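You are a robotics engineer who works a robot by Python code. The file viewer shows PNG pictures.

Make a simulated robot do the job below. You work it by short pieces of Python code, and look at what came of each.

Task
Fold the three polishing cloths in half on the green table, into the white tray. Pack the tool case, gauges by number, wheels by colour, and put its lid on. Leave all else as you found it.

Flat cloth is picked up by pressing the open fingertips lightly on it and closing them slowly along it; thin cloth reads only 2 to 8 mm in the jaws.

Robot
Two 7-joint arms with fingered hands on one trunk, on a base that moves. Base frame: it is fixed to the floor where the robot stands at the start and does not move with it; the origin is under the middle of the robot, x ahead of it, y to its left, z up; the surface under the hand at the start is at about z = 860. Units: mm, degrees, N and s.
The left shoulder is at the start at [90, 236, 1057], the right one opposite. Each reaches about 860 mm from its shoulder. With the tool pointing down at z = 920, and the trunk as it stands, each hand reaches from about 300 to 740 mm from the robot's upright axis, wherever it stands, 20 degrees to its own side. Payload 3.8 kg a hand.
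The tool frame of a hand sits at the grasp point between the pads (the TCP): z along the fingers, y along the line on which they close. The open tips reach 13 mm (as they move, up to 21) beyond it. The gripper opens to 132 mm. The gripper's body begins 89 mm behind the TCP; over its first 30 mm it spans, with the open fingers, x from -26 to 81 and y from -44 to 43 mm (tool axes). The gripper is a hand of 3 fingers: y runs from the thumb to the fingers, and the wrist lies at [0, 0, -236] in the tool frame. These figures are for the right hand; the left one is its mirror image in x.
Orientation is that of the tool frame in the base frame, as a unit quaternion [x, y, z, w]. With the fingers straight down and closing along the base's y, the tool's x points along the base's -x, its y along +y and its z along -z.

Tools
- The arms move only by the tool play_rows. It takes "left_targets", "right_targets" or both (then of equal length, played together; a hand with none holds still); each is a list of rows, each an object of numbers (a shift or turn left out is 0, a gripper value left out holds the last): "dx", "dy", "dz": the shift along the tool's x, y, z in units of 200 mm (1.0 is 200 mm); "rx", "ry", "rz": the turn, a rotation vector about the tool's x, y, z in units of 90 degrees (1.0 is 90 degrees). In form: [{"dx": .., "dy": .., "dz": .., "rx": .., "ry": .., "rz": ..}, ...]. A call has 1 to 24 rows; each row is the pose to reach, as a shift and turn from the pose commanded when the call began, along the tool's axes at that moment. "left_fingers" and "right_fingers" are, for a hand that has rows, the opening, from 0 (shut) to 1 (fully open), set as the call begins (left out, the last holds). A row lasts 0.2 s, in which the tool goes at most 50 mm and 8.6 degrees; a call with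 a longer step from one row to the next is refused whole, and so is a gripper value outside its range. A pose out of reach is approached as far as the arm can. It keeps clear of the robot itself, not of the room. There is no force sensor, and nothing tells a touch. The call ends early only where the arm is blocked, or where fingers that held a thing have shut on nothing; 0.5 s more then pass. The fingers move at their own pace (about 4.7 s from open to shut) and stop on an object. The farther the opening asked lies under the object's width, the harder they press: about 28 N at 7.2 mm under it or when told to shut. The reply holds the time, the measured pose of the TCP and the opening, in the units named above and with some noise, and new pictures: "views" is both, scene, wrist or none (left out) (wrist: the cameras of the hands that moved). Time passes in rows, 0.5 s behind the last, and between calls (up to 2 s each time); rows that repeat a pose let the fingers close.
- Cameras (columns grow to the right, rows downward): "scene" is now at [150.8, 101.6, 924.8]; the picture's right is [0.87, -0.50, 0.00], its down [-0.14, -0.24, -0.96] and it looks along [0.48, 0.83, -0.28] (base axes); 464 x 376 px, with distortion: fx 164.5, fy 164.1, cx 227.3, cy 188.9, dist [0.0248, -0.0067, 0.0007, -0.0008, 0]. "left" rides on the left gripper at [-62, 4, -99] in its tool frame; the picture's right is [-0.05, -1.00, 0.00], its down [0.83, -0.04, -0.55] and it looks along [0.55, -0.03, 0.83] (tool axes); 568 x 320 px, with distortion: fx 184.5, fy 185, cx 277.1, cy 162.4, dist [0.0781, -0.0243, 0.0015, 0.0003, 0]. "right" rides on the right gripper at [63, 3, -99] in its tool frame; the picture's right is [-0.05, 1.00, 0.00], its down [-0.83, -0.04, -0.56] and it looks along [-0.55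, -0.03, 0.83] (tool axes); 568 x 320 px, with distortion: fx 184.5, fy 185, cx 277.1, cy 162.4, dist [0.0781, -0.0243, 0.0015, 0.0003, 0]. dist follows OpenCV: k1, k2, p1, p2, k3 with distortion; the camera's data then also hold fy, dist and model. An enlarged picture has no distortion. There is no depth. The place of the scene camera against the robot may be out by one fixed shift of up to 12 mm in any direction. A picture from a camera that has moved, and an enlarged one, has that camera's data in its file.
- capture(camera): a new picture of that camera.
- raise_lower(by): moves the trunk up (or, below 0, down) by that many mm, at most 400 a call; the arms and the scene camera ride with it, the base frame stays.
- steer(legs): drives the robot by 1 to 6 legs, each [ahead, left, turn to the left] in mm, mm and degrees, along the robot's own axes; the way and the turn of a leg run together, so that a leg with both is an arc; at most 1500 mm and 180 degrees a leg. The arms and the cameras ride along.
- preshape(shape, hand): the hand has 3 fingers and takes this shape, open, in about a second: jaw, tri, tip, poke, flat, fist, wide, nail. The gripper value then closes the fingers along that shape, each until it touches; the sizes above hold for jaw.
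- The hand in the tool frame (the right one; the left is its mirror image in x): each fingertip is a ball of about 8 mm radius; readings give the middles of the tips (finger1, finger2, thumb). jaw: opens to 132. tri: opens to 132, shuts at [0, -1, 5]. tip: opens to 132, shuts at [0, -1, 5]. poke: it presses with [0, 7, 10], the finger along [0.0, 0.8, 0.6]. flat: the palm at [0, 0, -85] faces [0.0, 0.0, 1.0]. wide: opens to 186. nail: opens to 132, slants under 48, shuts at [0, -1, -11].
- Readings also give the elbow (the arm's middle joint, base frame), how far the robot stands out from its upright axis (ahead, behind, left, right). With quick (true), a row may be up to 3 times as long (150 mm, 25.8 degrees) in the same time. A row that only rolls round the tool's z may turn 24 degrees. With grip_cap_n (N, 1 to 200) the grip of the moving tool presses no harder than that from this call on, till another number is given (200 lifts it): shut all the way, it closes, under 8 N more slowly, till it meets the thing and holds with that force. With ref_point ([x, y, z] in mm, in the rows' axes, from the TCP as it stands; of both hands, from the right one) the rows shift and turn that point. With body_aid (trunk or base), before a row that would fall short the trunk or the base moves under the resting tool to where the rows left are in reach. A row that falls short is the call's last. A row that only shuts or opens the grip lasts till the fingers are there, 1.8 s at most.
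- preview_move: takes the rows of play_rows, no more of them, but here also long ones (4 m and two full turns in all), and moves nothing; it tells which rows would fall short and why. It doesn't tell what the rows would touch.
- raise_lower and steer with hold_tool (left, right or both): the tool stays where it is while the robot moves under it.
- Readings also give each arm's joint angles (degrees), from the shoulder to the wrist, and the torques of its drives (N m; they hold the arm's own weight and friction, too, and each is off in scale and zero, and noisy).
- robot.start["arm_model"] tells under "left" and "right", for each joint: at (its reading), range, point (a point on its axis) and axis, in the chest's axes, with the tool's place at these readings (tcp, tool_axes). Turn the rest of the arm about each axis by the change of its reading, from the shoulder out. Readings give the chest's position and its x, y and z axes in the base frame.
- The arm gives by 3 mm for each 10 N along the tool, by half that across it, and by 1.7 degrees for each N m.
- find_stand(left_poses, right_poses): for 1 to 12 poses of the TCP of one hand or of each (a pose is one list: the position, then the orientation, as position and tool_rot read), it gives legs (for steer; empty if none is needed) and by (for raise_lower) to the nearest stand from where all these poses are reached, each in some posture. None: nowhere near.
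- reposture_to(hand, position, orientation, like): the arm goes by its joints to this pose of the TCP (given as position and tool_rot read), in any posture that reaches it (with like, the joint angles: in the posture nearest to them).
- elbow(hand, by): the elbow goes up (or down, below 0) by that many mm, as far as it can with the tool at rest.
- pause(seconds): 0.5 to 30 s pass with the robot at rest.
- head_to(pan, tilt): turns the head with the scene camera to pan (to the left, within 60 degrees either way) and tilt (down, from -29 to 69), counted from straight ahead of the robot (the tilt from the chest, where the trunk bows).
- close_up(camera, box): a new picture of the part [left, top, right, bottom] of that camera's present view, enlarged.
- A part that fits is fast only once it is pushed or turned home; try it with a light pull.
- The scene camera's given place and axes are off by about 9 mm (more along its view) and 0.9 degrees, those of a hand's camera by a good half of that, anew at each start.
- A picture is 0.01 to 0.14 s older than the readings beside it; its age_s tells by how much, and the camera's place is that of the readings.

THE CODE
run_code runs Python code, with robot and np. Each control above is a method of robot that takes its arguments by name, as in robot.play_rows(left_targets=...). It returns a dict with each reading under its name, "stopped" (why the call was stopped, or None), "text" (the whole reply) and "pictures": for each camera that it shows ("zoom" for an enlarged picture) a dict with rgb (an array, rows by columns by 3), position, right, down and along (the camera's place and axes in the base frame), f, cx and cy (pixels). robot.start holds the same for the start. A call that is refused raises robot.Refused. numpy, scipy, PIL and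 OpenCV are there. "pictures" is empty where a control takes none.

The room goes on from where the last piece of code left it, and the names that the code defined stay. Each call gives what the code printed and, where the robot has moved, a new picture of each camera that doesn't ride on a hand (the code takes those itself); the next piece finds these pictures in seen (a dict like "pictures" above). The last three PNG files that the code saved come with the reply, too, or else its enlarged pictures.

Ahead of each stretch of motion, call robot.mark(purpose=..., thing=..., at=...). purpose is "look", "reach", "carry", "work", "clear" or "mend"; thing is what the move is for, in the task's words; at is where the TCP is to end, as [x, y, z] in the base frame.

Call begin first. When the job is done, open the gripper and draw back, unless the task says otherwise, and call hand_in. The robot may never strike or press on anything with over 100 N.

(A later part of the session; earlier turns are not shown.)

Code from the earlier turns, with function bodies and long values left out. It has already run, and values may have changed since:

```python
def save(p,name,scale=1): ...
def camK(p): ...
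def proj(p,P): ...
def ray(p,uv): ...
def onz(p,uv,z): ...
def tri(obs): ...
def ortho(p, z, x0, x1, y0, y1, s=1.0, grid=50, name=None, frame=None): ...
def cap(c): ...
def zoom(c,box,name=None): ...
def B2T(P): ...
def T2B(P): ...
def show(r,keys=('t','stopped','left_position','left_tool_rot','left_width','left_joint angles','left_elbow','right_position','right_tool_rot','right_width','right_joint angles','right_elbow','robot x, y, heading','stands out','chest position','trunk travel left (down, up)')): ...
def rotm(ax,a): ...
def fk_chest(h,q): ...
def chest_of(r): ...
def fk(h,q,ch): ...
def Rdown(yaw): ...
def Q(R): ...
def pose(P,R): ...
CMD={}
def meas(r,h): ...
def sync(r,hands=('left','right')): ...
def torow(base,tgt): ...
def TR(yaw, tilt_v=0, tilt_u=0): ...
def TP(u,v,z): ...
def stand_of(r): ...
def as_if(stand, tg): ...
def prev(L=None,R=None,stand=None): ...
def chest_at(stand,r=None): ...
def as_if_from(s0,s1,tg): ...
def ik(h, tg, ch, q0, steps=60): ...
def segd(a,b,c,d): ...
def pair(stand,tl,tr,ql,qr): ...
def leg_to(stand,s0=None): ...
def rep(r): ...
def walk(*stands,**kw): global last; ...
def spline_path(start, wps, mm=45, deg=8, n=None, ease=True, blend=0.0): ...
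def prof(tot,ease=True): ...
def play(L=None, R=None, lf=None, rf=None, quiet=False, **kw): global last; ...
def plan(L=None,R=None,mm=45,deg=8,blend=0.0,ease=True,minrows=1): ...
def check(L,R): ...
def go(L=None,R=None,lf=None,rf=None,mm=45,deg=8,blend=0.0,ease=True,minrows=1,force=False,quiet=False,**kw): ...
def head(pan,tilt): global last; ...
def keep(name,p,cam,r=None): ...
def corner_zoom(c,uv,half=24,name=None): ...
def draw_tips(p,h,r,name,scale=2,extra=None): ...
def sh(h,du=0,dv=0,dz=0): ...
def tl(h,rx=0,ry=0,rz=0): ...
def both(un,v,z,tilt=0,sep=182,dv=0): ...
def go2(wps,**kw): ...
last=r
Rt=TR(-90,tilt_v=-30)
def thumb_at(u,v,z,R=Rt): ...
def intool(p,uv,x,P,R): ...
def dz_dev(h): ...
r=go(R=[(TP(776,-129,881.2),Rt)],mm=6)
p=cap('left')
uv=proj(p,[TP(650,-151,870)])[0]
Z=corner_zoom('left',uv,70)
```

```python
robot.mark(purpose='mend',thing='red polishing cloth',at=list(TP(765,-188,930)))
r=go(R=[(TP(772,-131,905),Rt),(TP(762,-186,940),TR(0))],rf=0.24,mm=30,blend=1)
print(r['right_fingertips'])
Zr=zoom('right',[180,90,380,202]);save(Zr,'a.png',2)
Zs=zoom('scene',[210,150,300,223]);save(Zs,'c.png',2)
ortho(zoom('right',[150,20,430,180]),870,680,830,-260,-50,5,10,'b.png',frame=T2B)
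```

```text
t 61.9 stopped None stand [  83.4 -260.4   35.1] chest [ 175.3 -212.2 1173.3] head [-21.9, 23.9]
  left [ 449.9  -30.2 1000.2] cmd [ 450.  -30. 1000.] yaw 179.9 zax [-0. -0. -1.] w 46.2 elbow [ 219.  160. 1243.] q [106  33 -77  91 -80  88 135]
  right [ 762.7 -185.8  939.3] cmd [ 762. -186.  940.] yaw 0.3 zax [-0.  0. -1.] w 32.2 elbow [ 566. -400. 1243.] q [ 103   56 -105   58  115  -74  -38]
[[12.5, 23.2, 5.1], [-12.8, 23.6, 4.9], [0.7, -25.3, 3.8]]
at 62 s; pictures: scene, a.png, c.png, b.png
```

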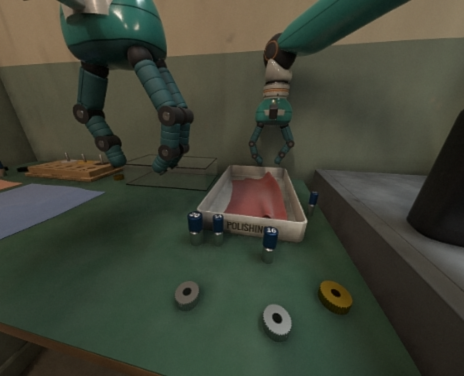

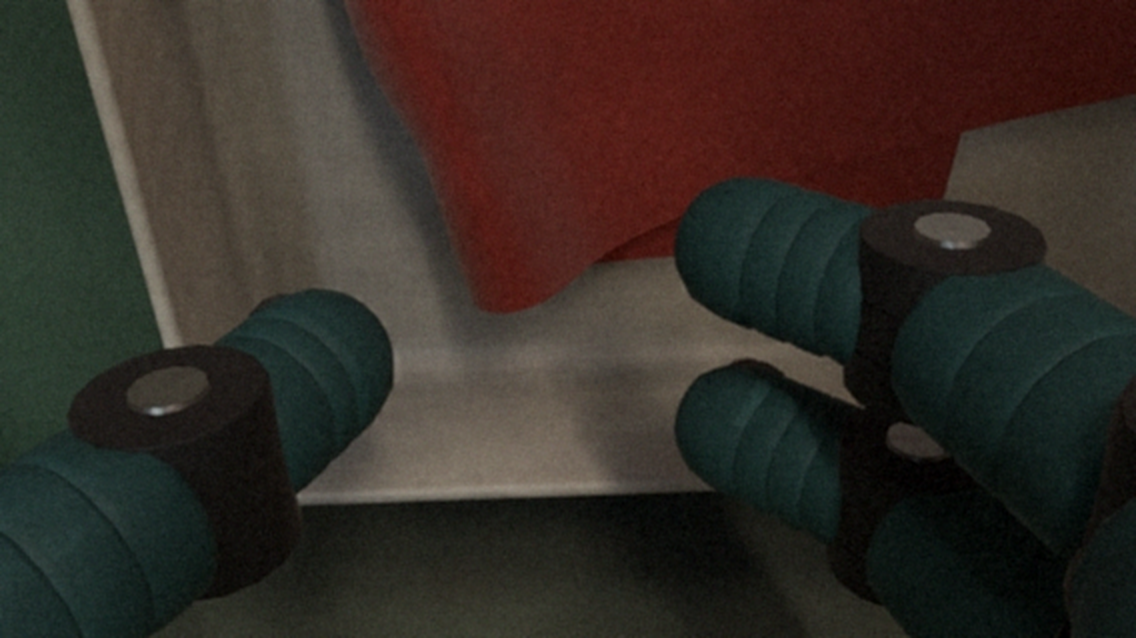

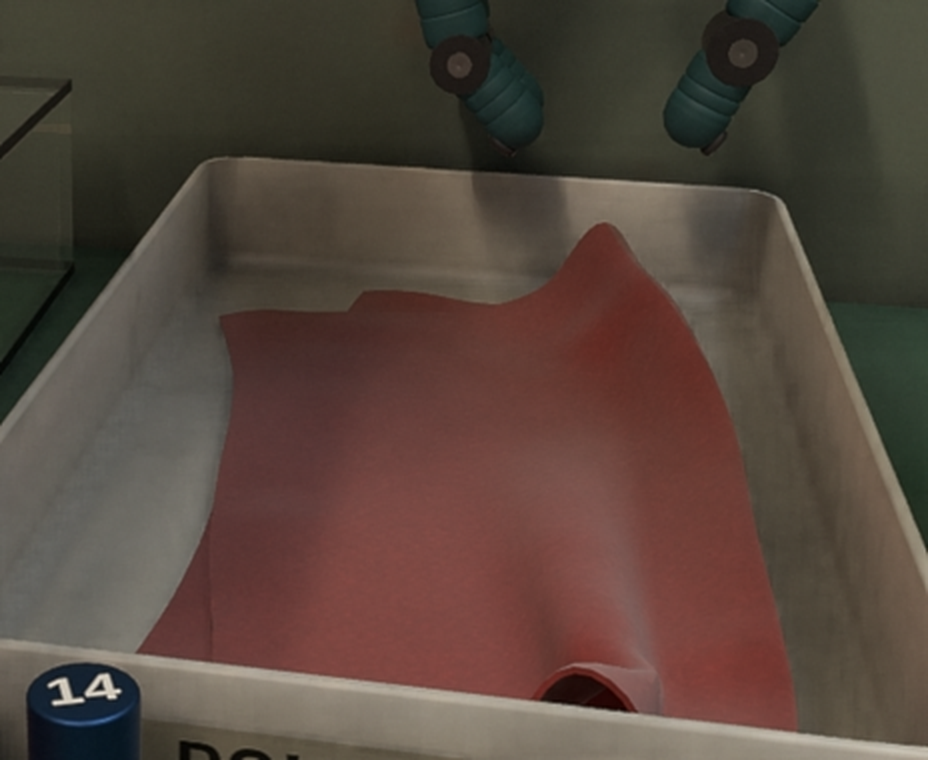

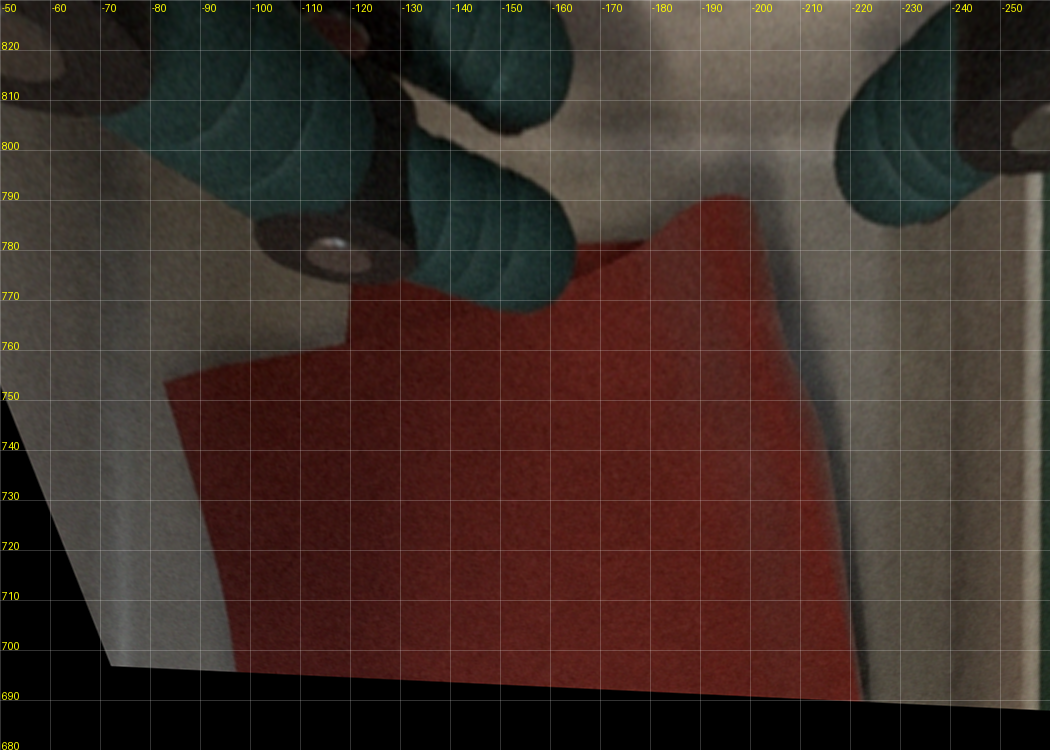

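```python
r=go(R=[(TP(762,-192,891),TR(0))],rf=0.19,mm=16)
save(zoom('scene',[210,150,300,223]),'b.png',2)
r=play(R=[CMD['right']]*4,rf=0)
print(r['right_fingertips'])
save(zoom('right',[180,90,380,202]),'a.png',2)
save(zoom('scene',[210,150,300,223]),'c.png',2)
```

```text
t 63.2 stopped None stand [  83.4 -260.4   35.1] chest [ 175.3 -212.  1173.3] head [-21.9, 23.9]
  left [ 449.9  -30.1 1000. ] cmd [ 450.  -30. 1000.] yaw 179.9 zax [-0. -0. -1.] w 46.2 elbow [ 219.  160. 1243.] q [106  33 -77  91 -80  88 135]
  right [ 762.6 -191.3  890.9] cmd [ 762. -192.  891.] yaw 0.2 zax [ 0.  0. -1.] w 25.5 elbow [ 569. -400. 1217.] q [  98   55 -104   58  114  -70  -38]
t 65.8 stopped None stand [  83.4 -260.4   35.1] chest [ 175.3 -212.  1173.3] head [-21.9, 23.9]
  left [ 450.  -30. 1000.] cmd [ 450.  -30. 1000.] yaw 179.9 zax [-0. -0. -1.] w 46.2 elbow [ 219.  160. 1243.] q [106  33 -77  91 -80  88 135]
  right [ 762.5 -191.3  891.1] cmd [ 762. -192.  891.] yaw 0.2 zax [ 0.  0. -1.] w 0.0 elbow [ 569. -400. 1217.] q [  98   55 -104   58  114  -70  -38]
[[12.3, 2.7, 6.5], [-12.2, 3.4, 6.1], [-0.1, -7.9, 5.3]]
at 66 s; pictures: scene, b.png, a.png, c.png
```

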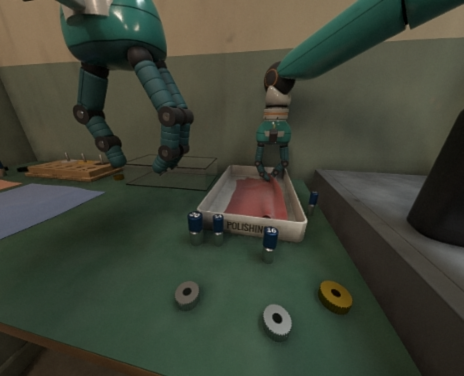

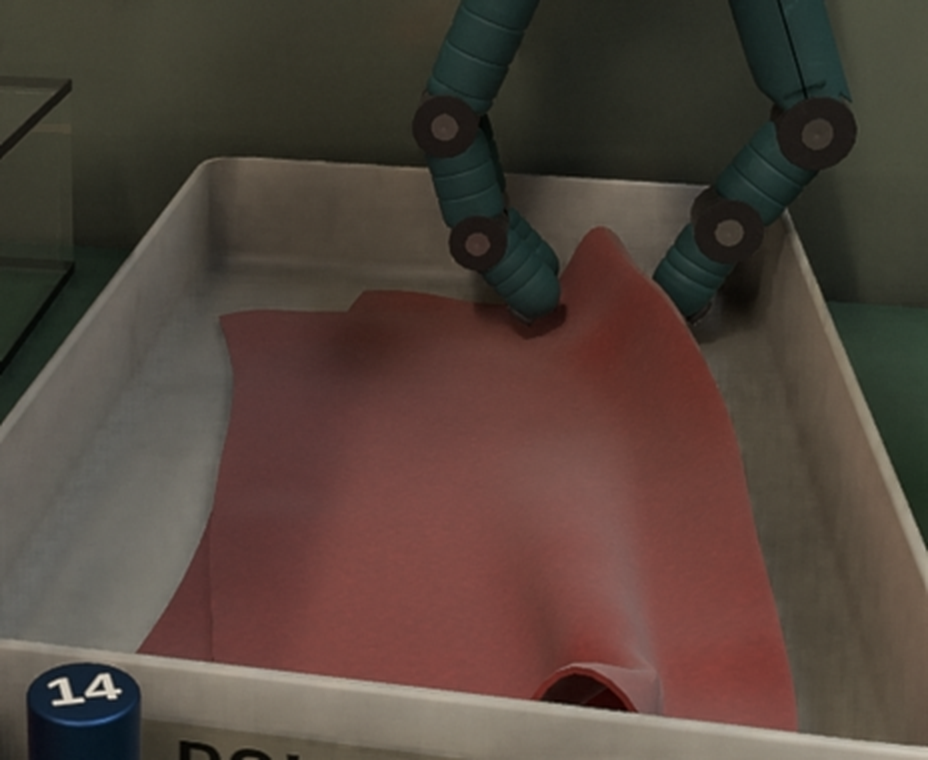

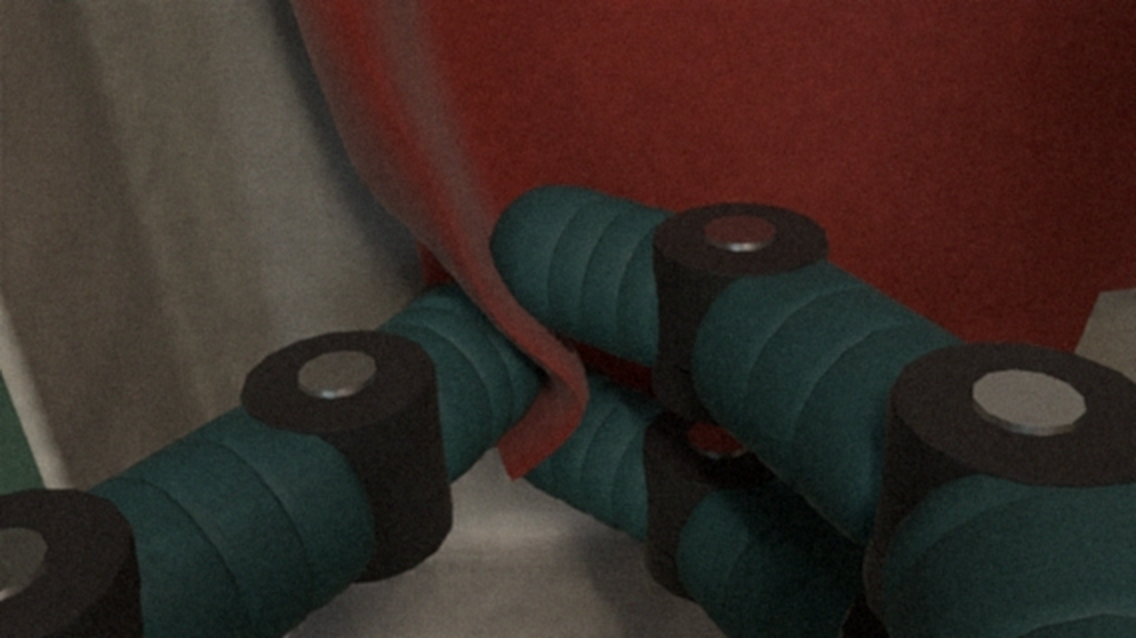

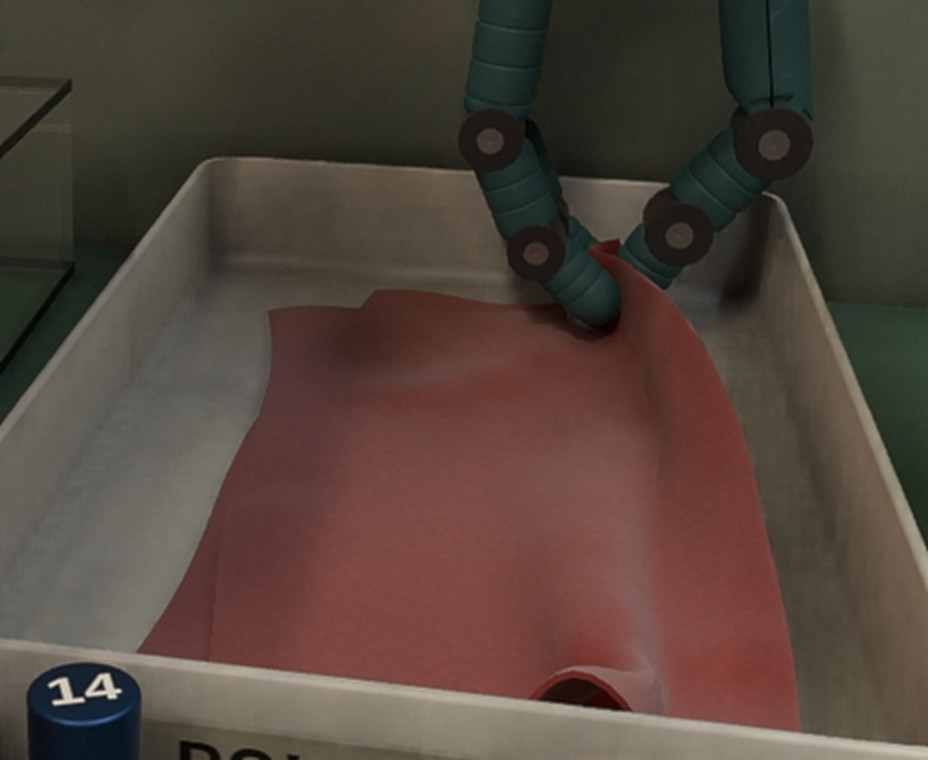

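```python
r=go(R=[(TP(758,-170,935),TR(0)),(TP(752,-150,962),TR(0))],mm=16,blend=1)
save(zoom('right',[140,40,420,198]),'a.png',2)
save(zoom('scene',[195,140,310,233]),'c.png',2)
```

```text
t 67.5 stopped None stand [  83.4 -260.4   35.1] chest [ 175.  -212.3 1173.7] head [-21.9, 23.9]
  left [450.  -30.  999.9] cmd [ 450.  -30. 1000.] yaw 179.9 zax [-0. -0. -1.] w 46.2 elbow [ 219.  160. 1244.] q [106  33 -77  91 -80  88 135]
  right [ 751.9 -149.9  962.1] cmd [ 752. -150.  962.] yaw 0.2 zax [-0.  0. -1.] w 0.0 elbow [ 560. -374. 1248.] q [ 105   52 -103   54  115  -78  -36]
at 68 s; pictures: scene, a.png, c.png
```

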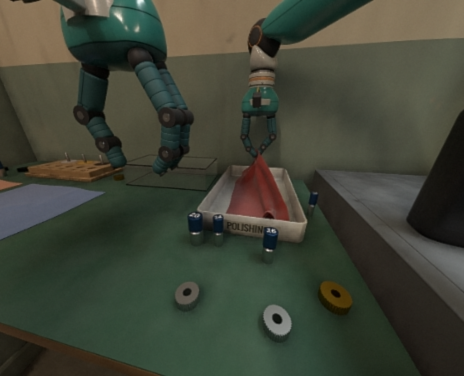

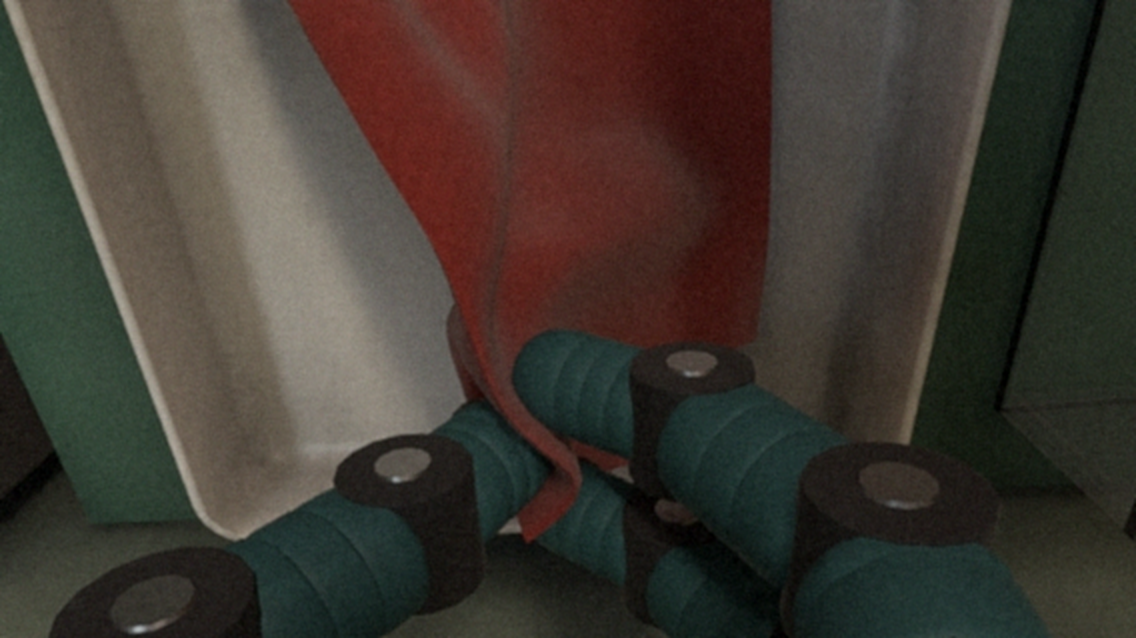

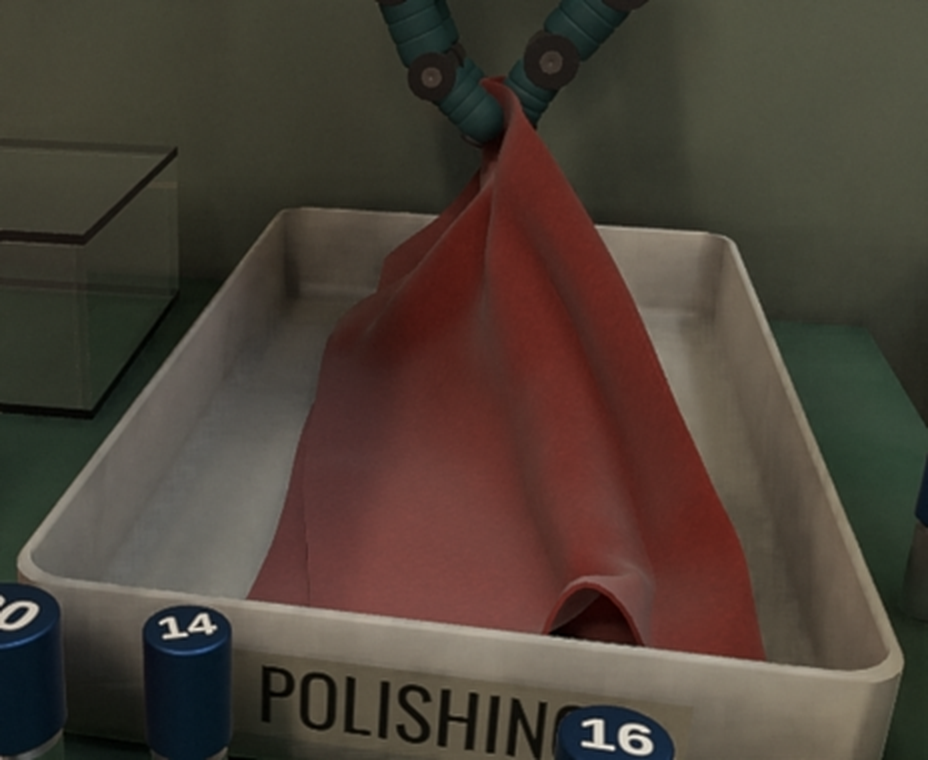

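```python
r=go(R=[(TP(759,-192,942),TR(0,tilt_u=4)),(TP(765,-214,915),TR(0,tilt_u=7)),(TP(765,-216,907),TR(0,tilt_u=7))],mm=12,blend=1)
save(zoom('scene',[195,140,310,233]),'b.png',2)
robot.mark(purpose='clear',thing='red polishing cloth',at=list(TP(715,-160,990)))
W=[CMD['right']]*3+[(TP(765,-217,912),TR(0,tilt_u=6)),(TP(763,-217,925),TR(0,tilt_u=5)),(TP(755,-205,950),TR(0,tilt_u=3)),(TP(735,-182,975),TR(0)),(TP(715,-160,990),TR(0))]
r=play(R=W,rf=0.16)
save(zoom('scene',[195,140,310,233]),'c.png',2)
ortho(cap('right'),870,490,830,-260,-50,3,25,'a.png',frame=T2B)
```

```text
t 69.7 stopped None stand [  83.4 -260.4   35.1] chest [ 175.2 -212.6 1173.9] head [-21.9, 23.9]
  left [ 450.  -30. 1000.] cmd [ 450.  -30. 1000.] yaw 179.9 zax [-0. -0. -1.] w 46.2 elbow [ 219.  160. 1244.] q [106  33 -77  91 -80  88 135]
  right [ 766.1 -215.9  906.2] cmd [ 765. -216.  907.] yaw 0.2 zax [-0.   0.1 -1. ] w 0.0 elbow [ 568. -450. 1229.] q [  97   64 -102   65  116  -65  -41]
t 72.4 stopped None stand [  83.4 -260.4   35.1] chest [ 175.3 -212.5 1173.8] head [-21.9, 23.9]
  left [450.  -30.1 999.9] cmd [ 450.  -30. 1000.] yaw 179.9 zax [-0. -0. -1.] w 46.2 elbow [ 219.  160. 1244.] q [106  33 -77  91 -80  88 135]
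  right [ 715.6 -160.3  990.1] cmd [ 715. -160.  990.] yaw 0.0 zax [ 0.  0. -1.] w 21.8 elbow [ 558. -410. 1280.] q [ 110   59 -104   70  114  -77  -27]
at 72 s; pictures: scene, b.png, c.png, a.png
```

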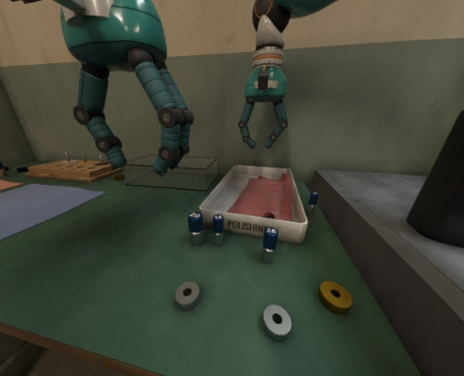

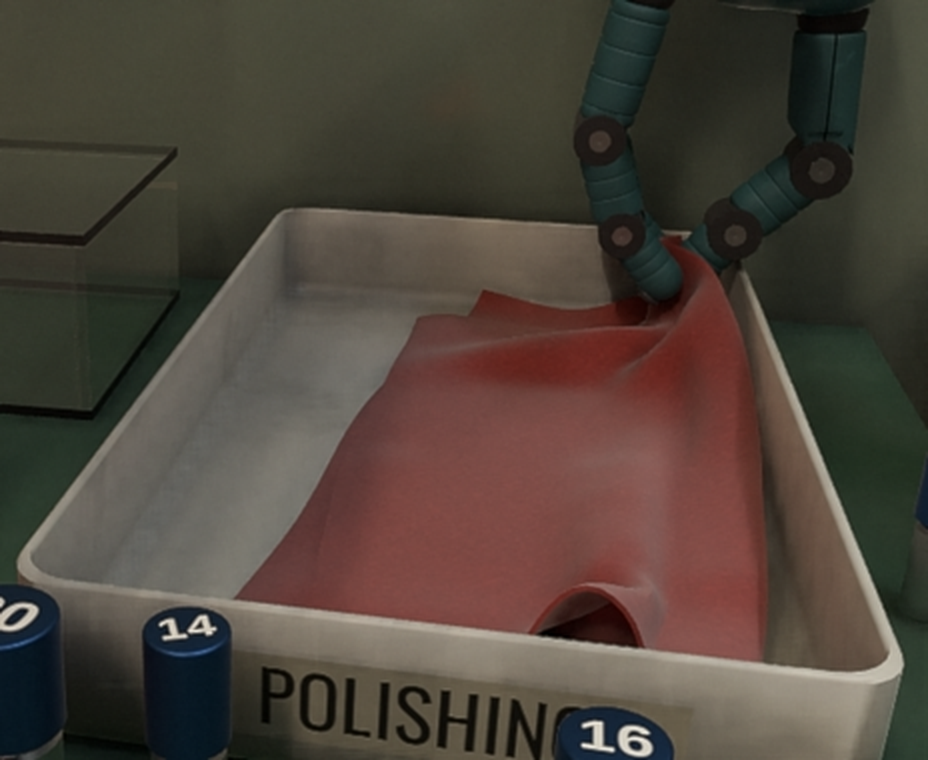

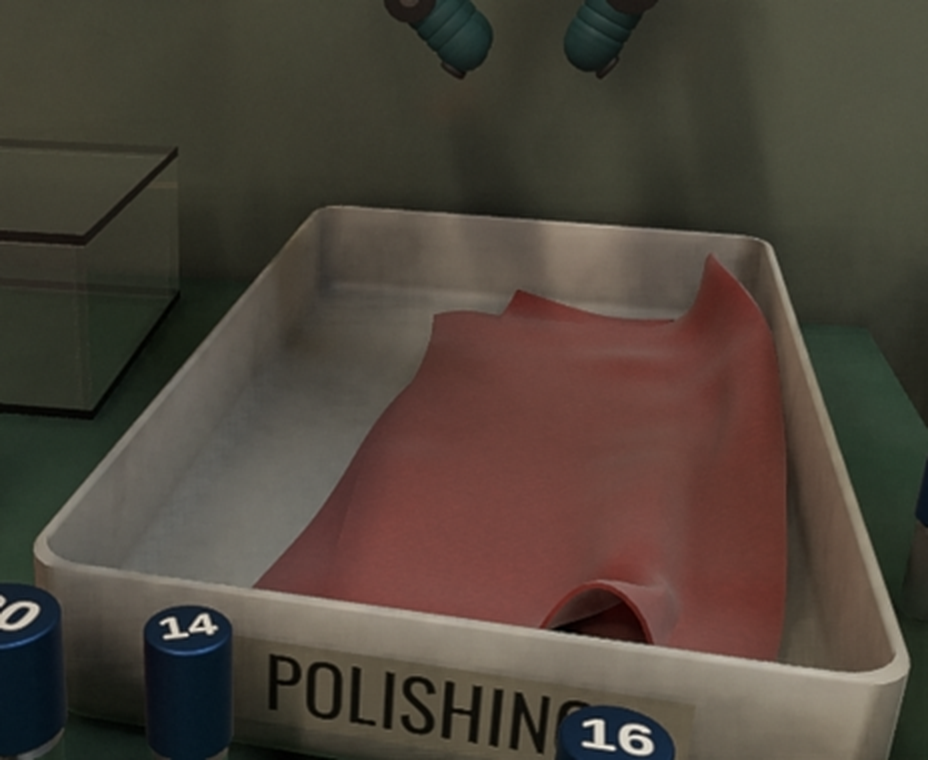

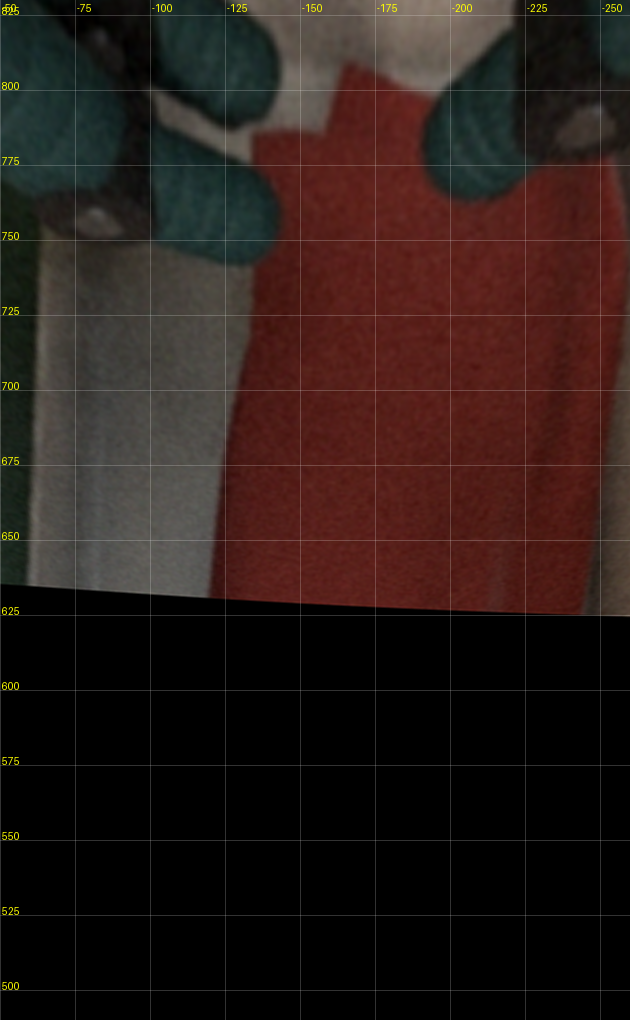

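```python
p=cap('left');uv=proj(p,[TP(650,-151,870)])[0];Z=corner_zoom('left',uv,70)
ortho(Z,870,490,830,-280,-50,3,25,'a.png',frame=T2B)
Zs=zoom('scene',[190,155,320,260]);ortho(Zs,870,490,880,-280,-50,2.5,25,'b.png',frame=T2B)
save(zoom('right',[150,0,450,169]),'c.png',2)
```

```text
at 72 s; pictures: a.png, b.png, c.png
```

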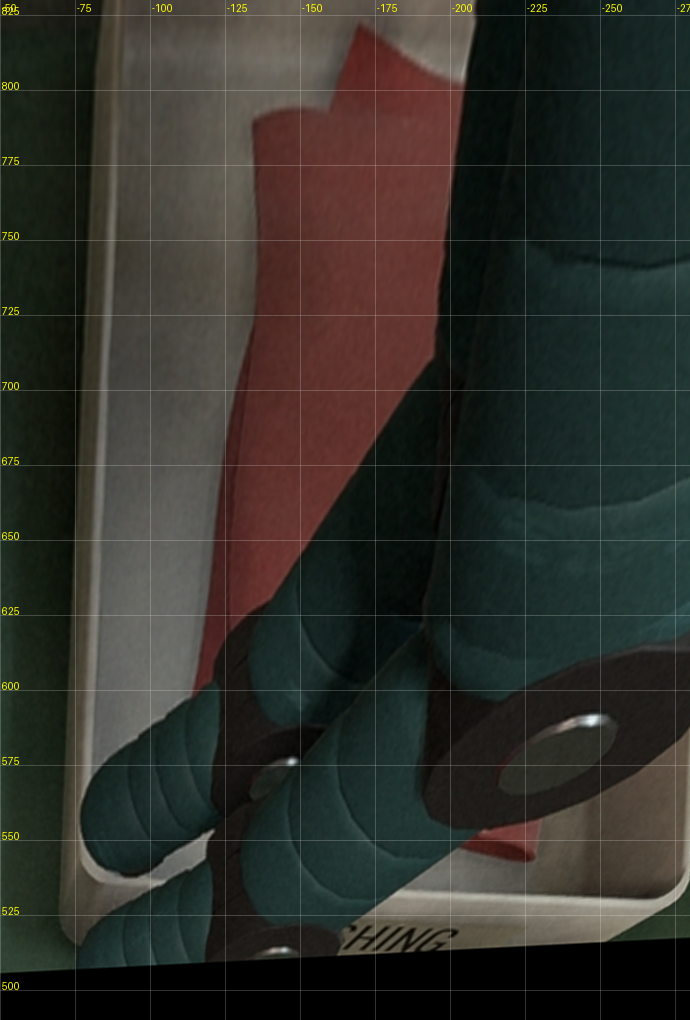

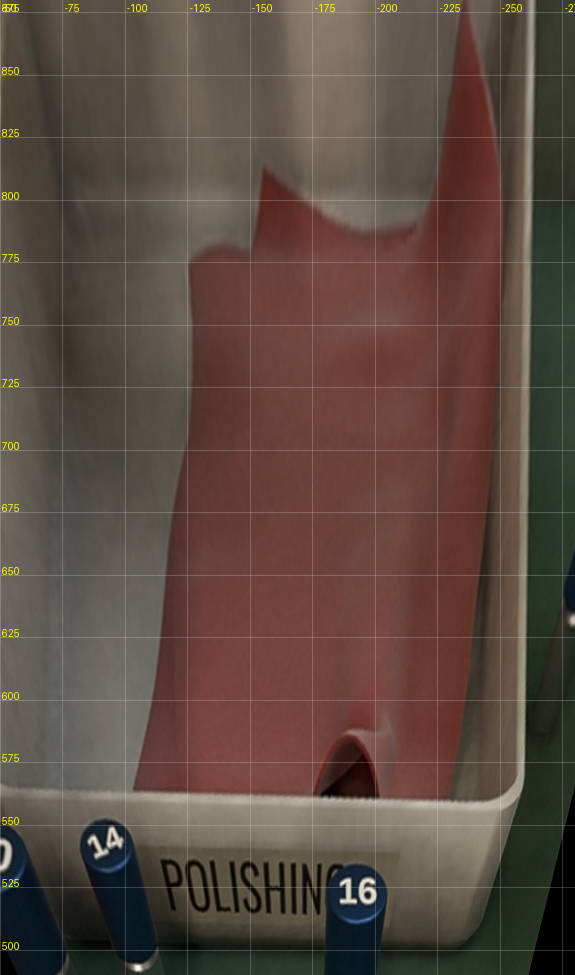

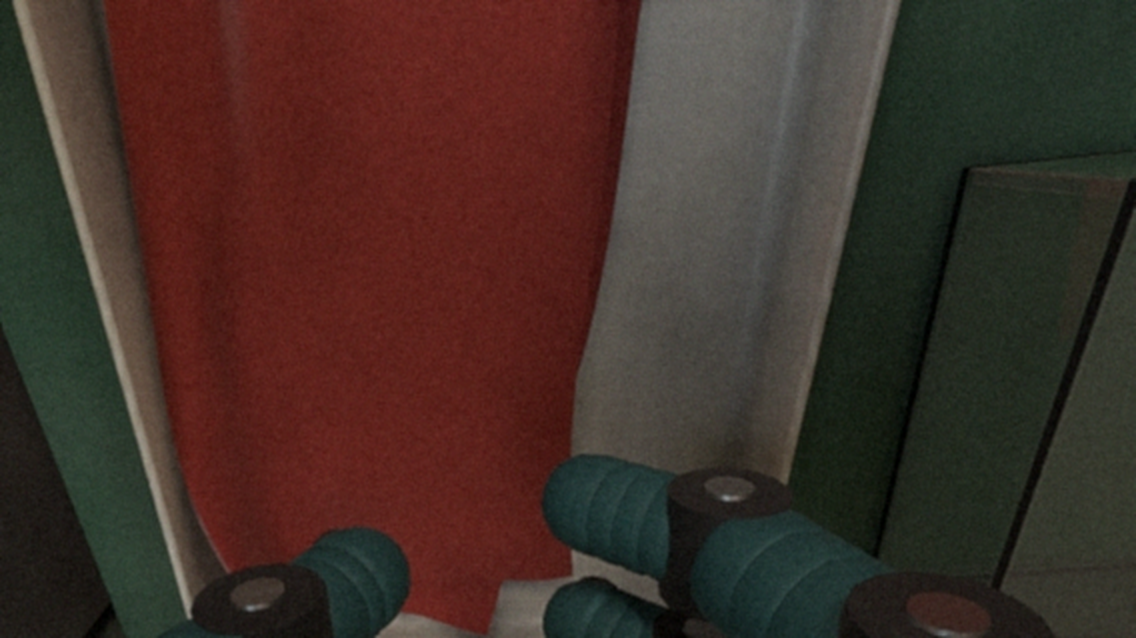

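```python
robot.mark(purpose='mend',thing='red polishing cloth',at=list(TP(570,-32,905)))
r=go(L=[(TP(545,-32,975),TR(180)),(TP(570,-32,925),TR(180))],R=[(TP(750,-148,960),TR(-60,tilt_v=-20)),(TP(774,-143,905),Rt)],lf=1.0,rf=0.0,minrows=14,blend=1)
print(r['left_fingertips'],r['right_fingertips'])
Z=zoom('left',[60,40,320,240]);save(Z,'a.png',2)
ortho(Z,869,500,700,-220,-50,5,10,'b.png',frame=T2B)
save(zoom('right',[120,60,420,229]),'c.png',2)
```

```text
t 76.1 stopped None stand [  83.4 -260.4   35.1] chest [ 175.5 -212.1 1173.1] head [-21.9, 23.9]
  left [569.9 -32.  925.4] cmd [570. -32. 925.] yaw -180.0 zax [ 0.  0. -1.] w 131.3 elbow [ 285.   53. 1188.] q [104   9 -81  46 -84  84 112]
  right [ 774.7 -142.9  904.9] cmd [ 774. -143.  905.] yaw -89.9 zax [ 0.5  0.  -0.9] w 0.0 elbow [ 556. -376. 1269.] q [ 111   52 -122   82   80  -52   96]
[[-12.7, 73.4, 5.4], [12.4, 73.5, 4.9], [0.2, -75.2, 4.6]] [[11.5, 4.7, 4.5], [-12.0, 4.0, 5.1], [-0.1, -4.3, 2.7]]
at 76 s; pictures: scene, a.png, b.png, c.png
```

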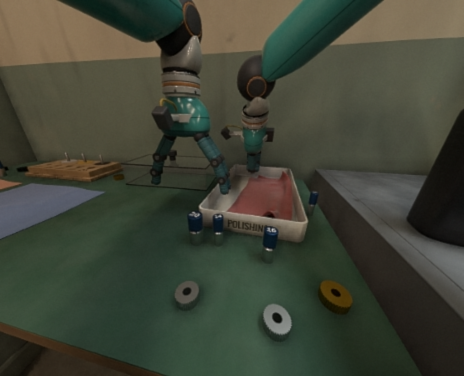

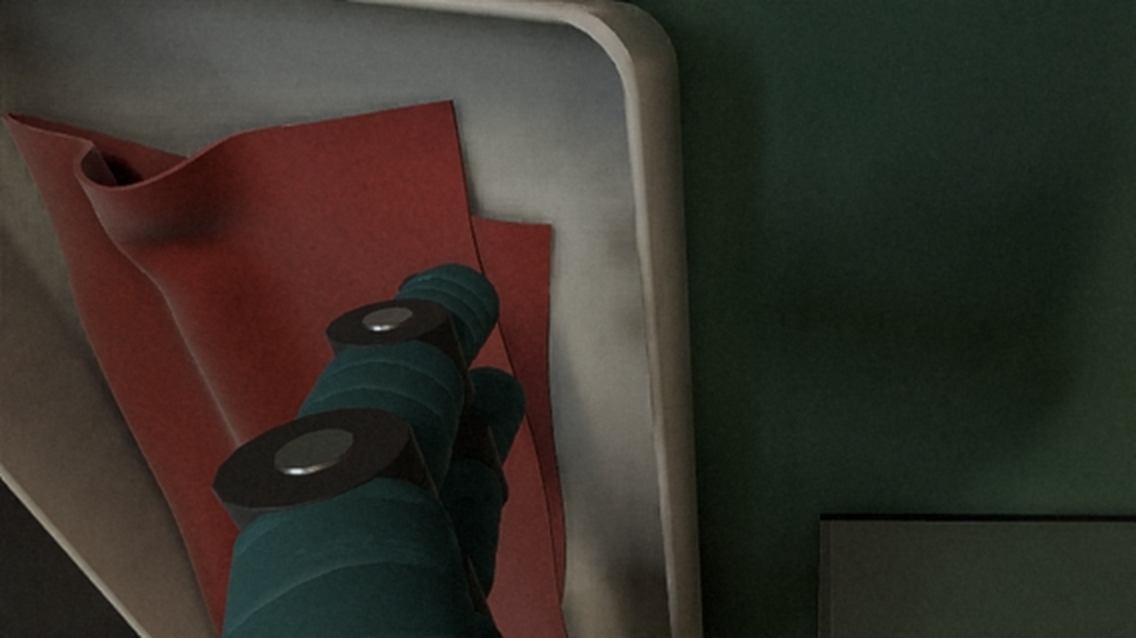

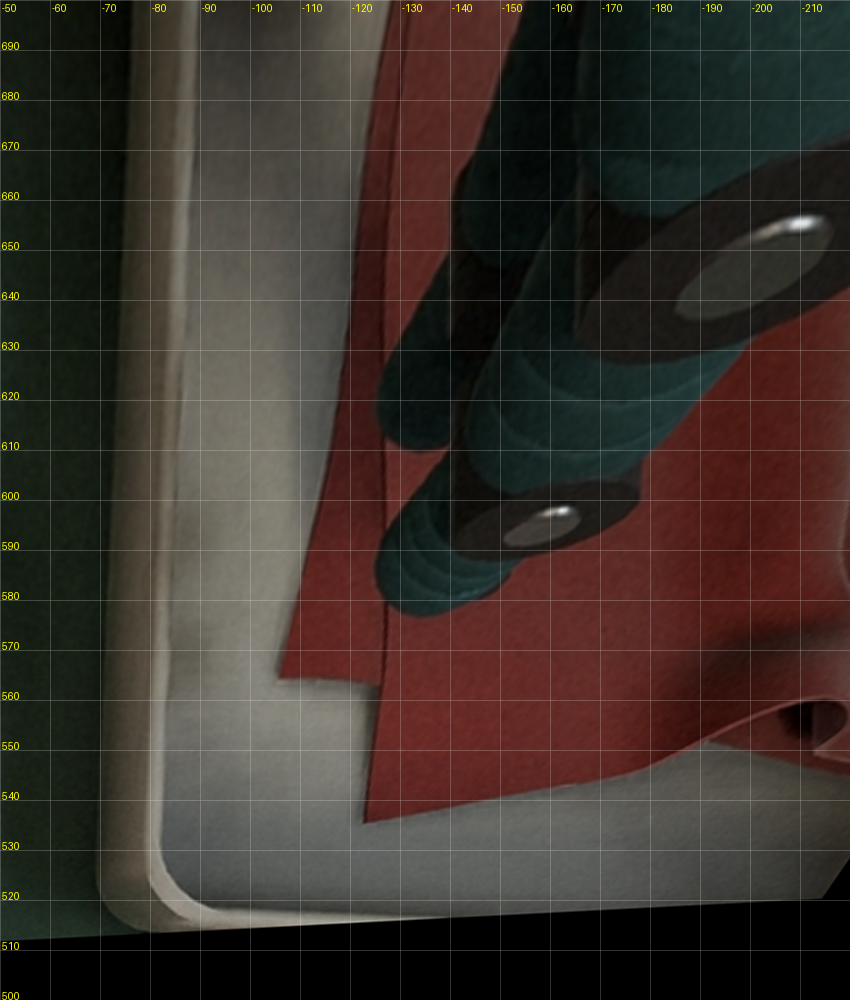

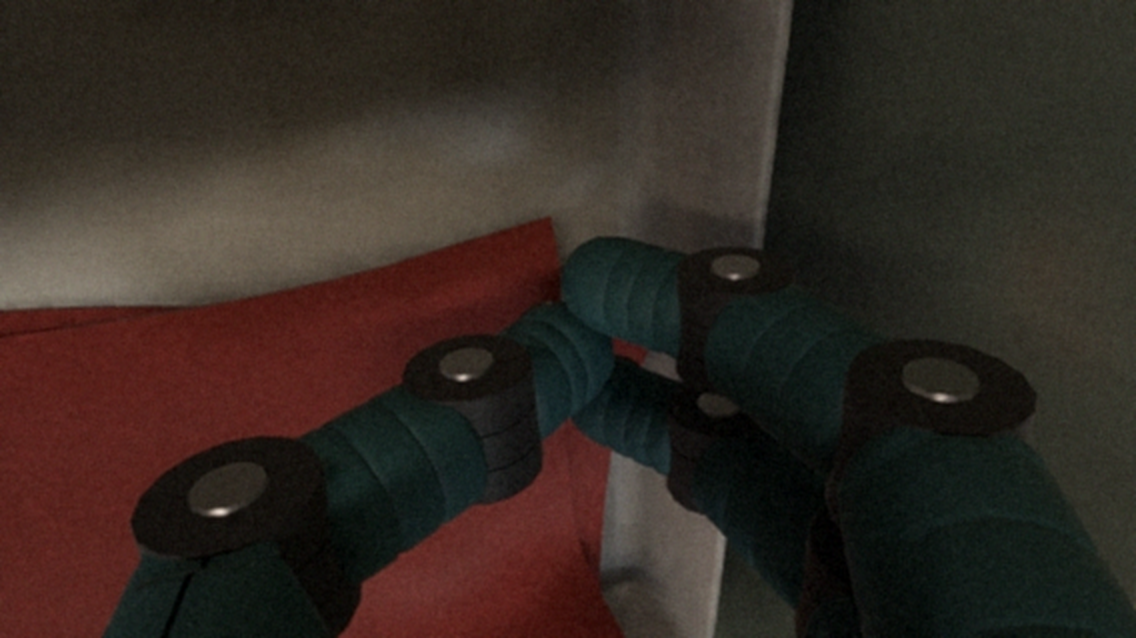

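```python
Z=zoom('right',[120,60,420,229]);print(B2T(onz(Z,[(551/2,217/2),(200/2,306/2),(647/2,352/2)],869)))
Rl=TR(180,tilt_v=-12)
def lf1(u,v,z,R=Rl): return (TP(u,v,z)-R@np.array([-12.7,73.4,5.4]),R)
r=go(L=[lf1(566,-112,895),lf1(566,-112,879)],R=[(TP(774,-141,895),Rt),(TP(774,-141,884),Rt)],mm=12)
for i in range(6):
    dl,dr=dz_dev('left'),dz_dev('right');print(CMD['left'][0][2].round(1),round(dl,1),CMD['right'][0][2].round(1),round(dr,1))
    if dl>0.9 and dr>0.9: break
    r=play(L=[sh('left',dz=0 if dl>0.9 else -1.6)],R=[sh('right',dz=0 if dr>0.9 else -1.6)],quiet=True)
rep(last)
save(zoom('left',[90,70,250,190]),'a.png',2)
save(zoom('right',[120,60,420,229]),'c.png',2)
save(zoom('scene',[190,155,320,260]),'b.png',2)
```

```text
[[ 786.4 -130.5  869. ]
 [ 721.6 -130.9  869. ]
 [ 809.  -169.7  869. ]]
t 77.5 stopped None stand [  83.4 -260.4   35.1] chest [ 175.3 -212.2 1173.5] head [-21.9, 23.9]
  left [576.8 -38.5 886.4] cmd [577.3 -38.6 886.9] yaw -180.0 zax [ 0.2 -0.  -1. ] w 131.3 elbow [ 266.   96. 1172.] q [ 99  16 -84  64 -94  69 125]
  right [ 774.3 -140.3  883.8] cmd [ 774. -141.  884.] yaw -89.7 zax [ 0.5  0.  -0.9] w 0.0 elbow [ 557. -366. 1258.] q [ 109   50 -123   80   79  -50   97]
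886.9 -0.5 884.0 -0.2
885.3 -0.0 882.4 0.3
883.7 1.2 880.8 1.5
t 78.9 stopped None stand [  83.4 -260.4   35.1] chest [ 174.9 -212.5 1173.6] head [-21.9, 23.9]
  left [576.5 -38.5 884.9] cmd [577.3 -38.6 883.7] yaw -180.0 zax [ 0.2 -0.  -1. ] w 131.3 elbow [ 266.   96. 1171.] q [ 99  16 -84  64 -94  69 125]
  right [ 774.3 -140.4  882.3] cmd [ 774.  -141.   880.8] yaw -89.7 zax [ 0.5  0.  -0.9] w 0.0 elbow [ 557. -366. 1257.] q [ 108   50 -123   80   79  -49   97]
at 80 s; pictures: scene, a.png, c.png, b.png
```

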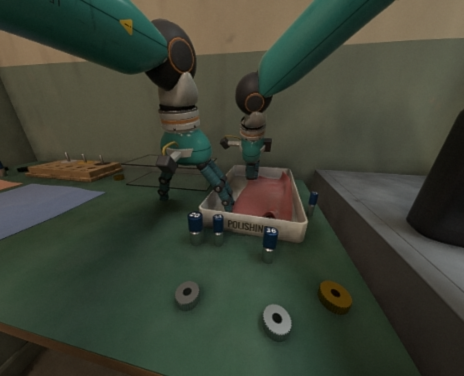

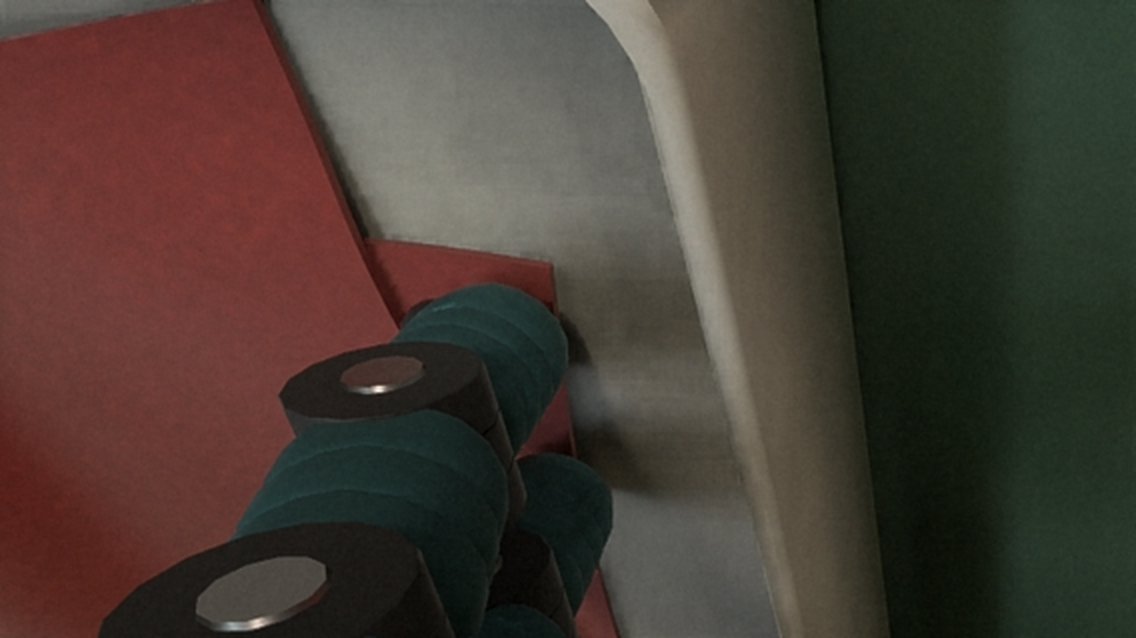

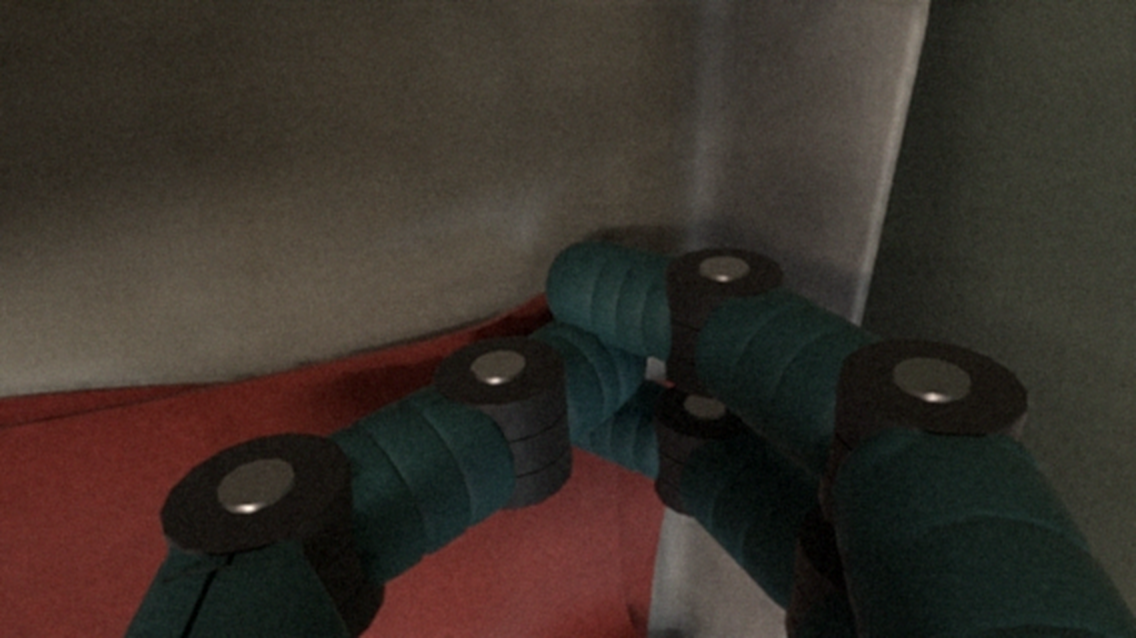

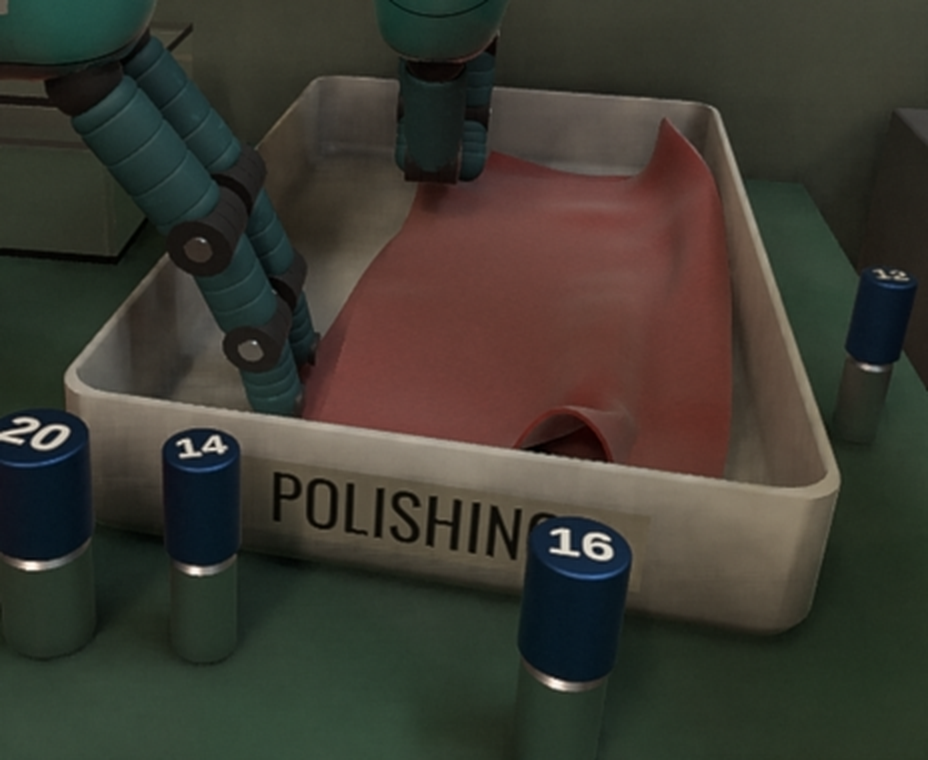

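```python
r=go(L=[sh('left',du=-24,dv=2)],R=[sh('right',du=1,dv=20)],mm=5)
save(zoom('left',[40,30,300,230]),'a.png',2)
save(zoom('right',[120,60,420,229]),'c.png',2)
save(zoom('scene',[190,155,320,260]),'b.png',2)
```

```text
t 83.6 stopped None stand [  83.4 -260.4   35.1] chest [ 175.  -212.5 1173.5] head [-21.9, 23.9]
  left [553.2 -36.5 883.8] cmd [553.3 -36.6 883.7] yaw -179.8 zax [ 0.2 -0.  -1. ] w 131.3 elbow [ 255.  117. 1175.] q [ 99  20 -85  73 -95  69 130]
  right [ 775.5 -121.   882.1] cmd [ 775.  -121.   880.8] yaw -89.7 zax [ 0.5  0.  -0.9] w 0.0 elbow [ 554. -350. 1249.] q [ 108   47 -122   76   81  -51   96]
at 85 s; pictures: scene, a.png, c.png, b.png
```

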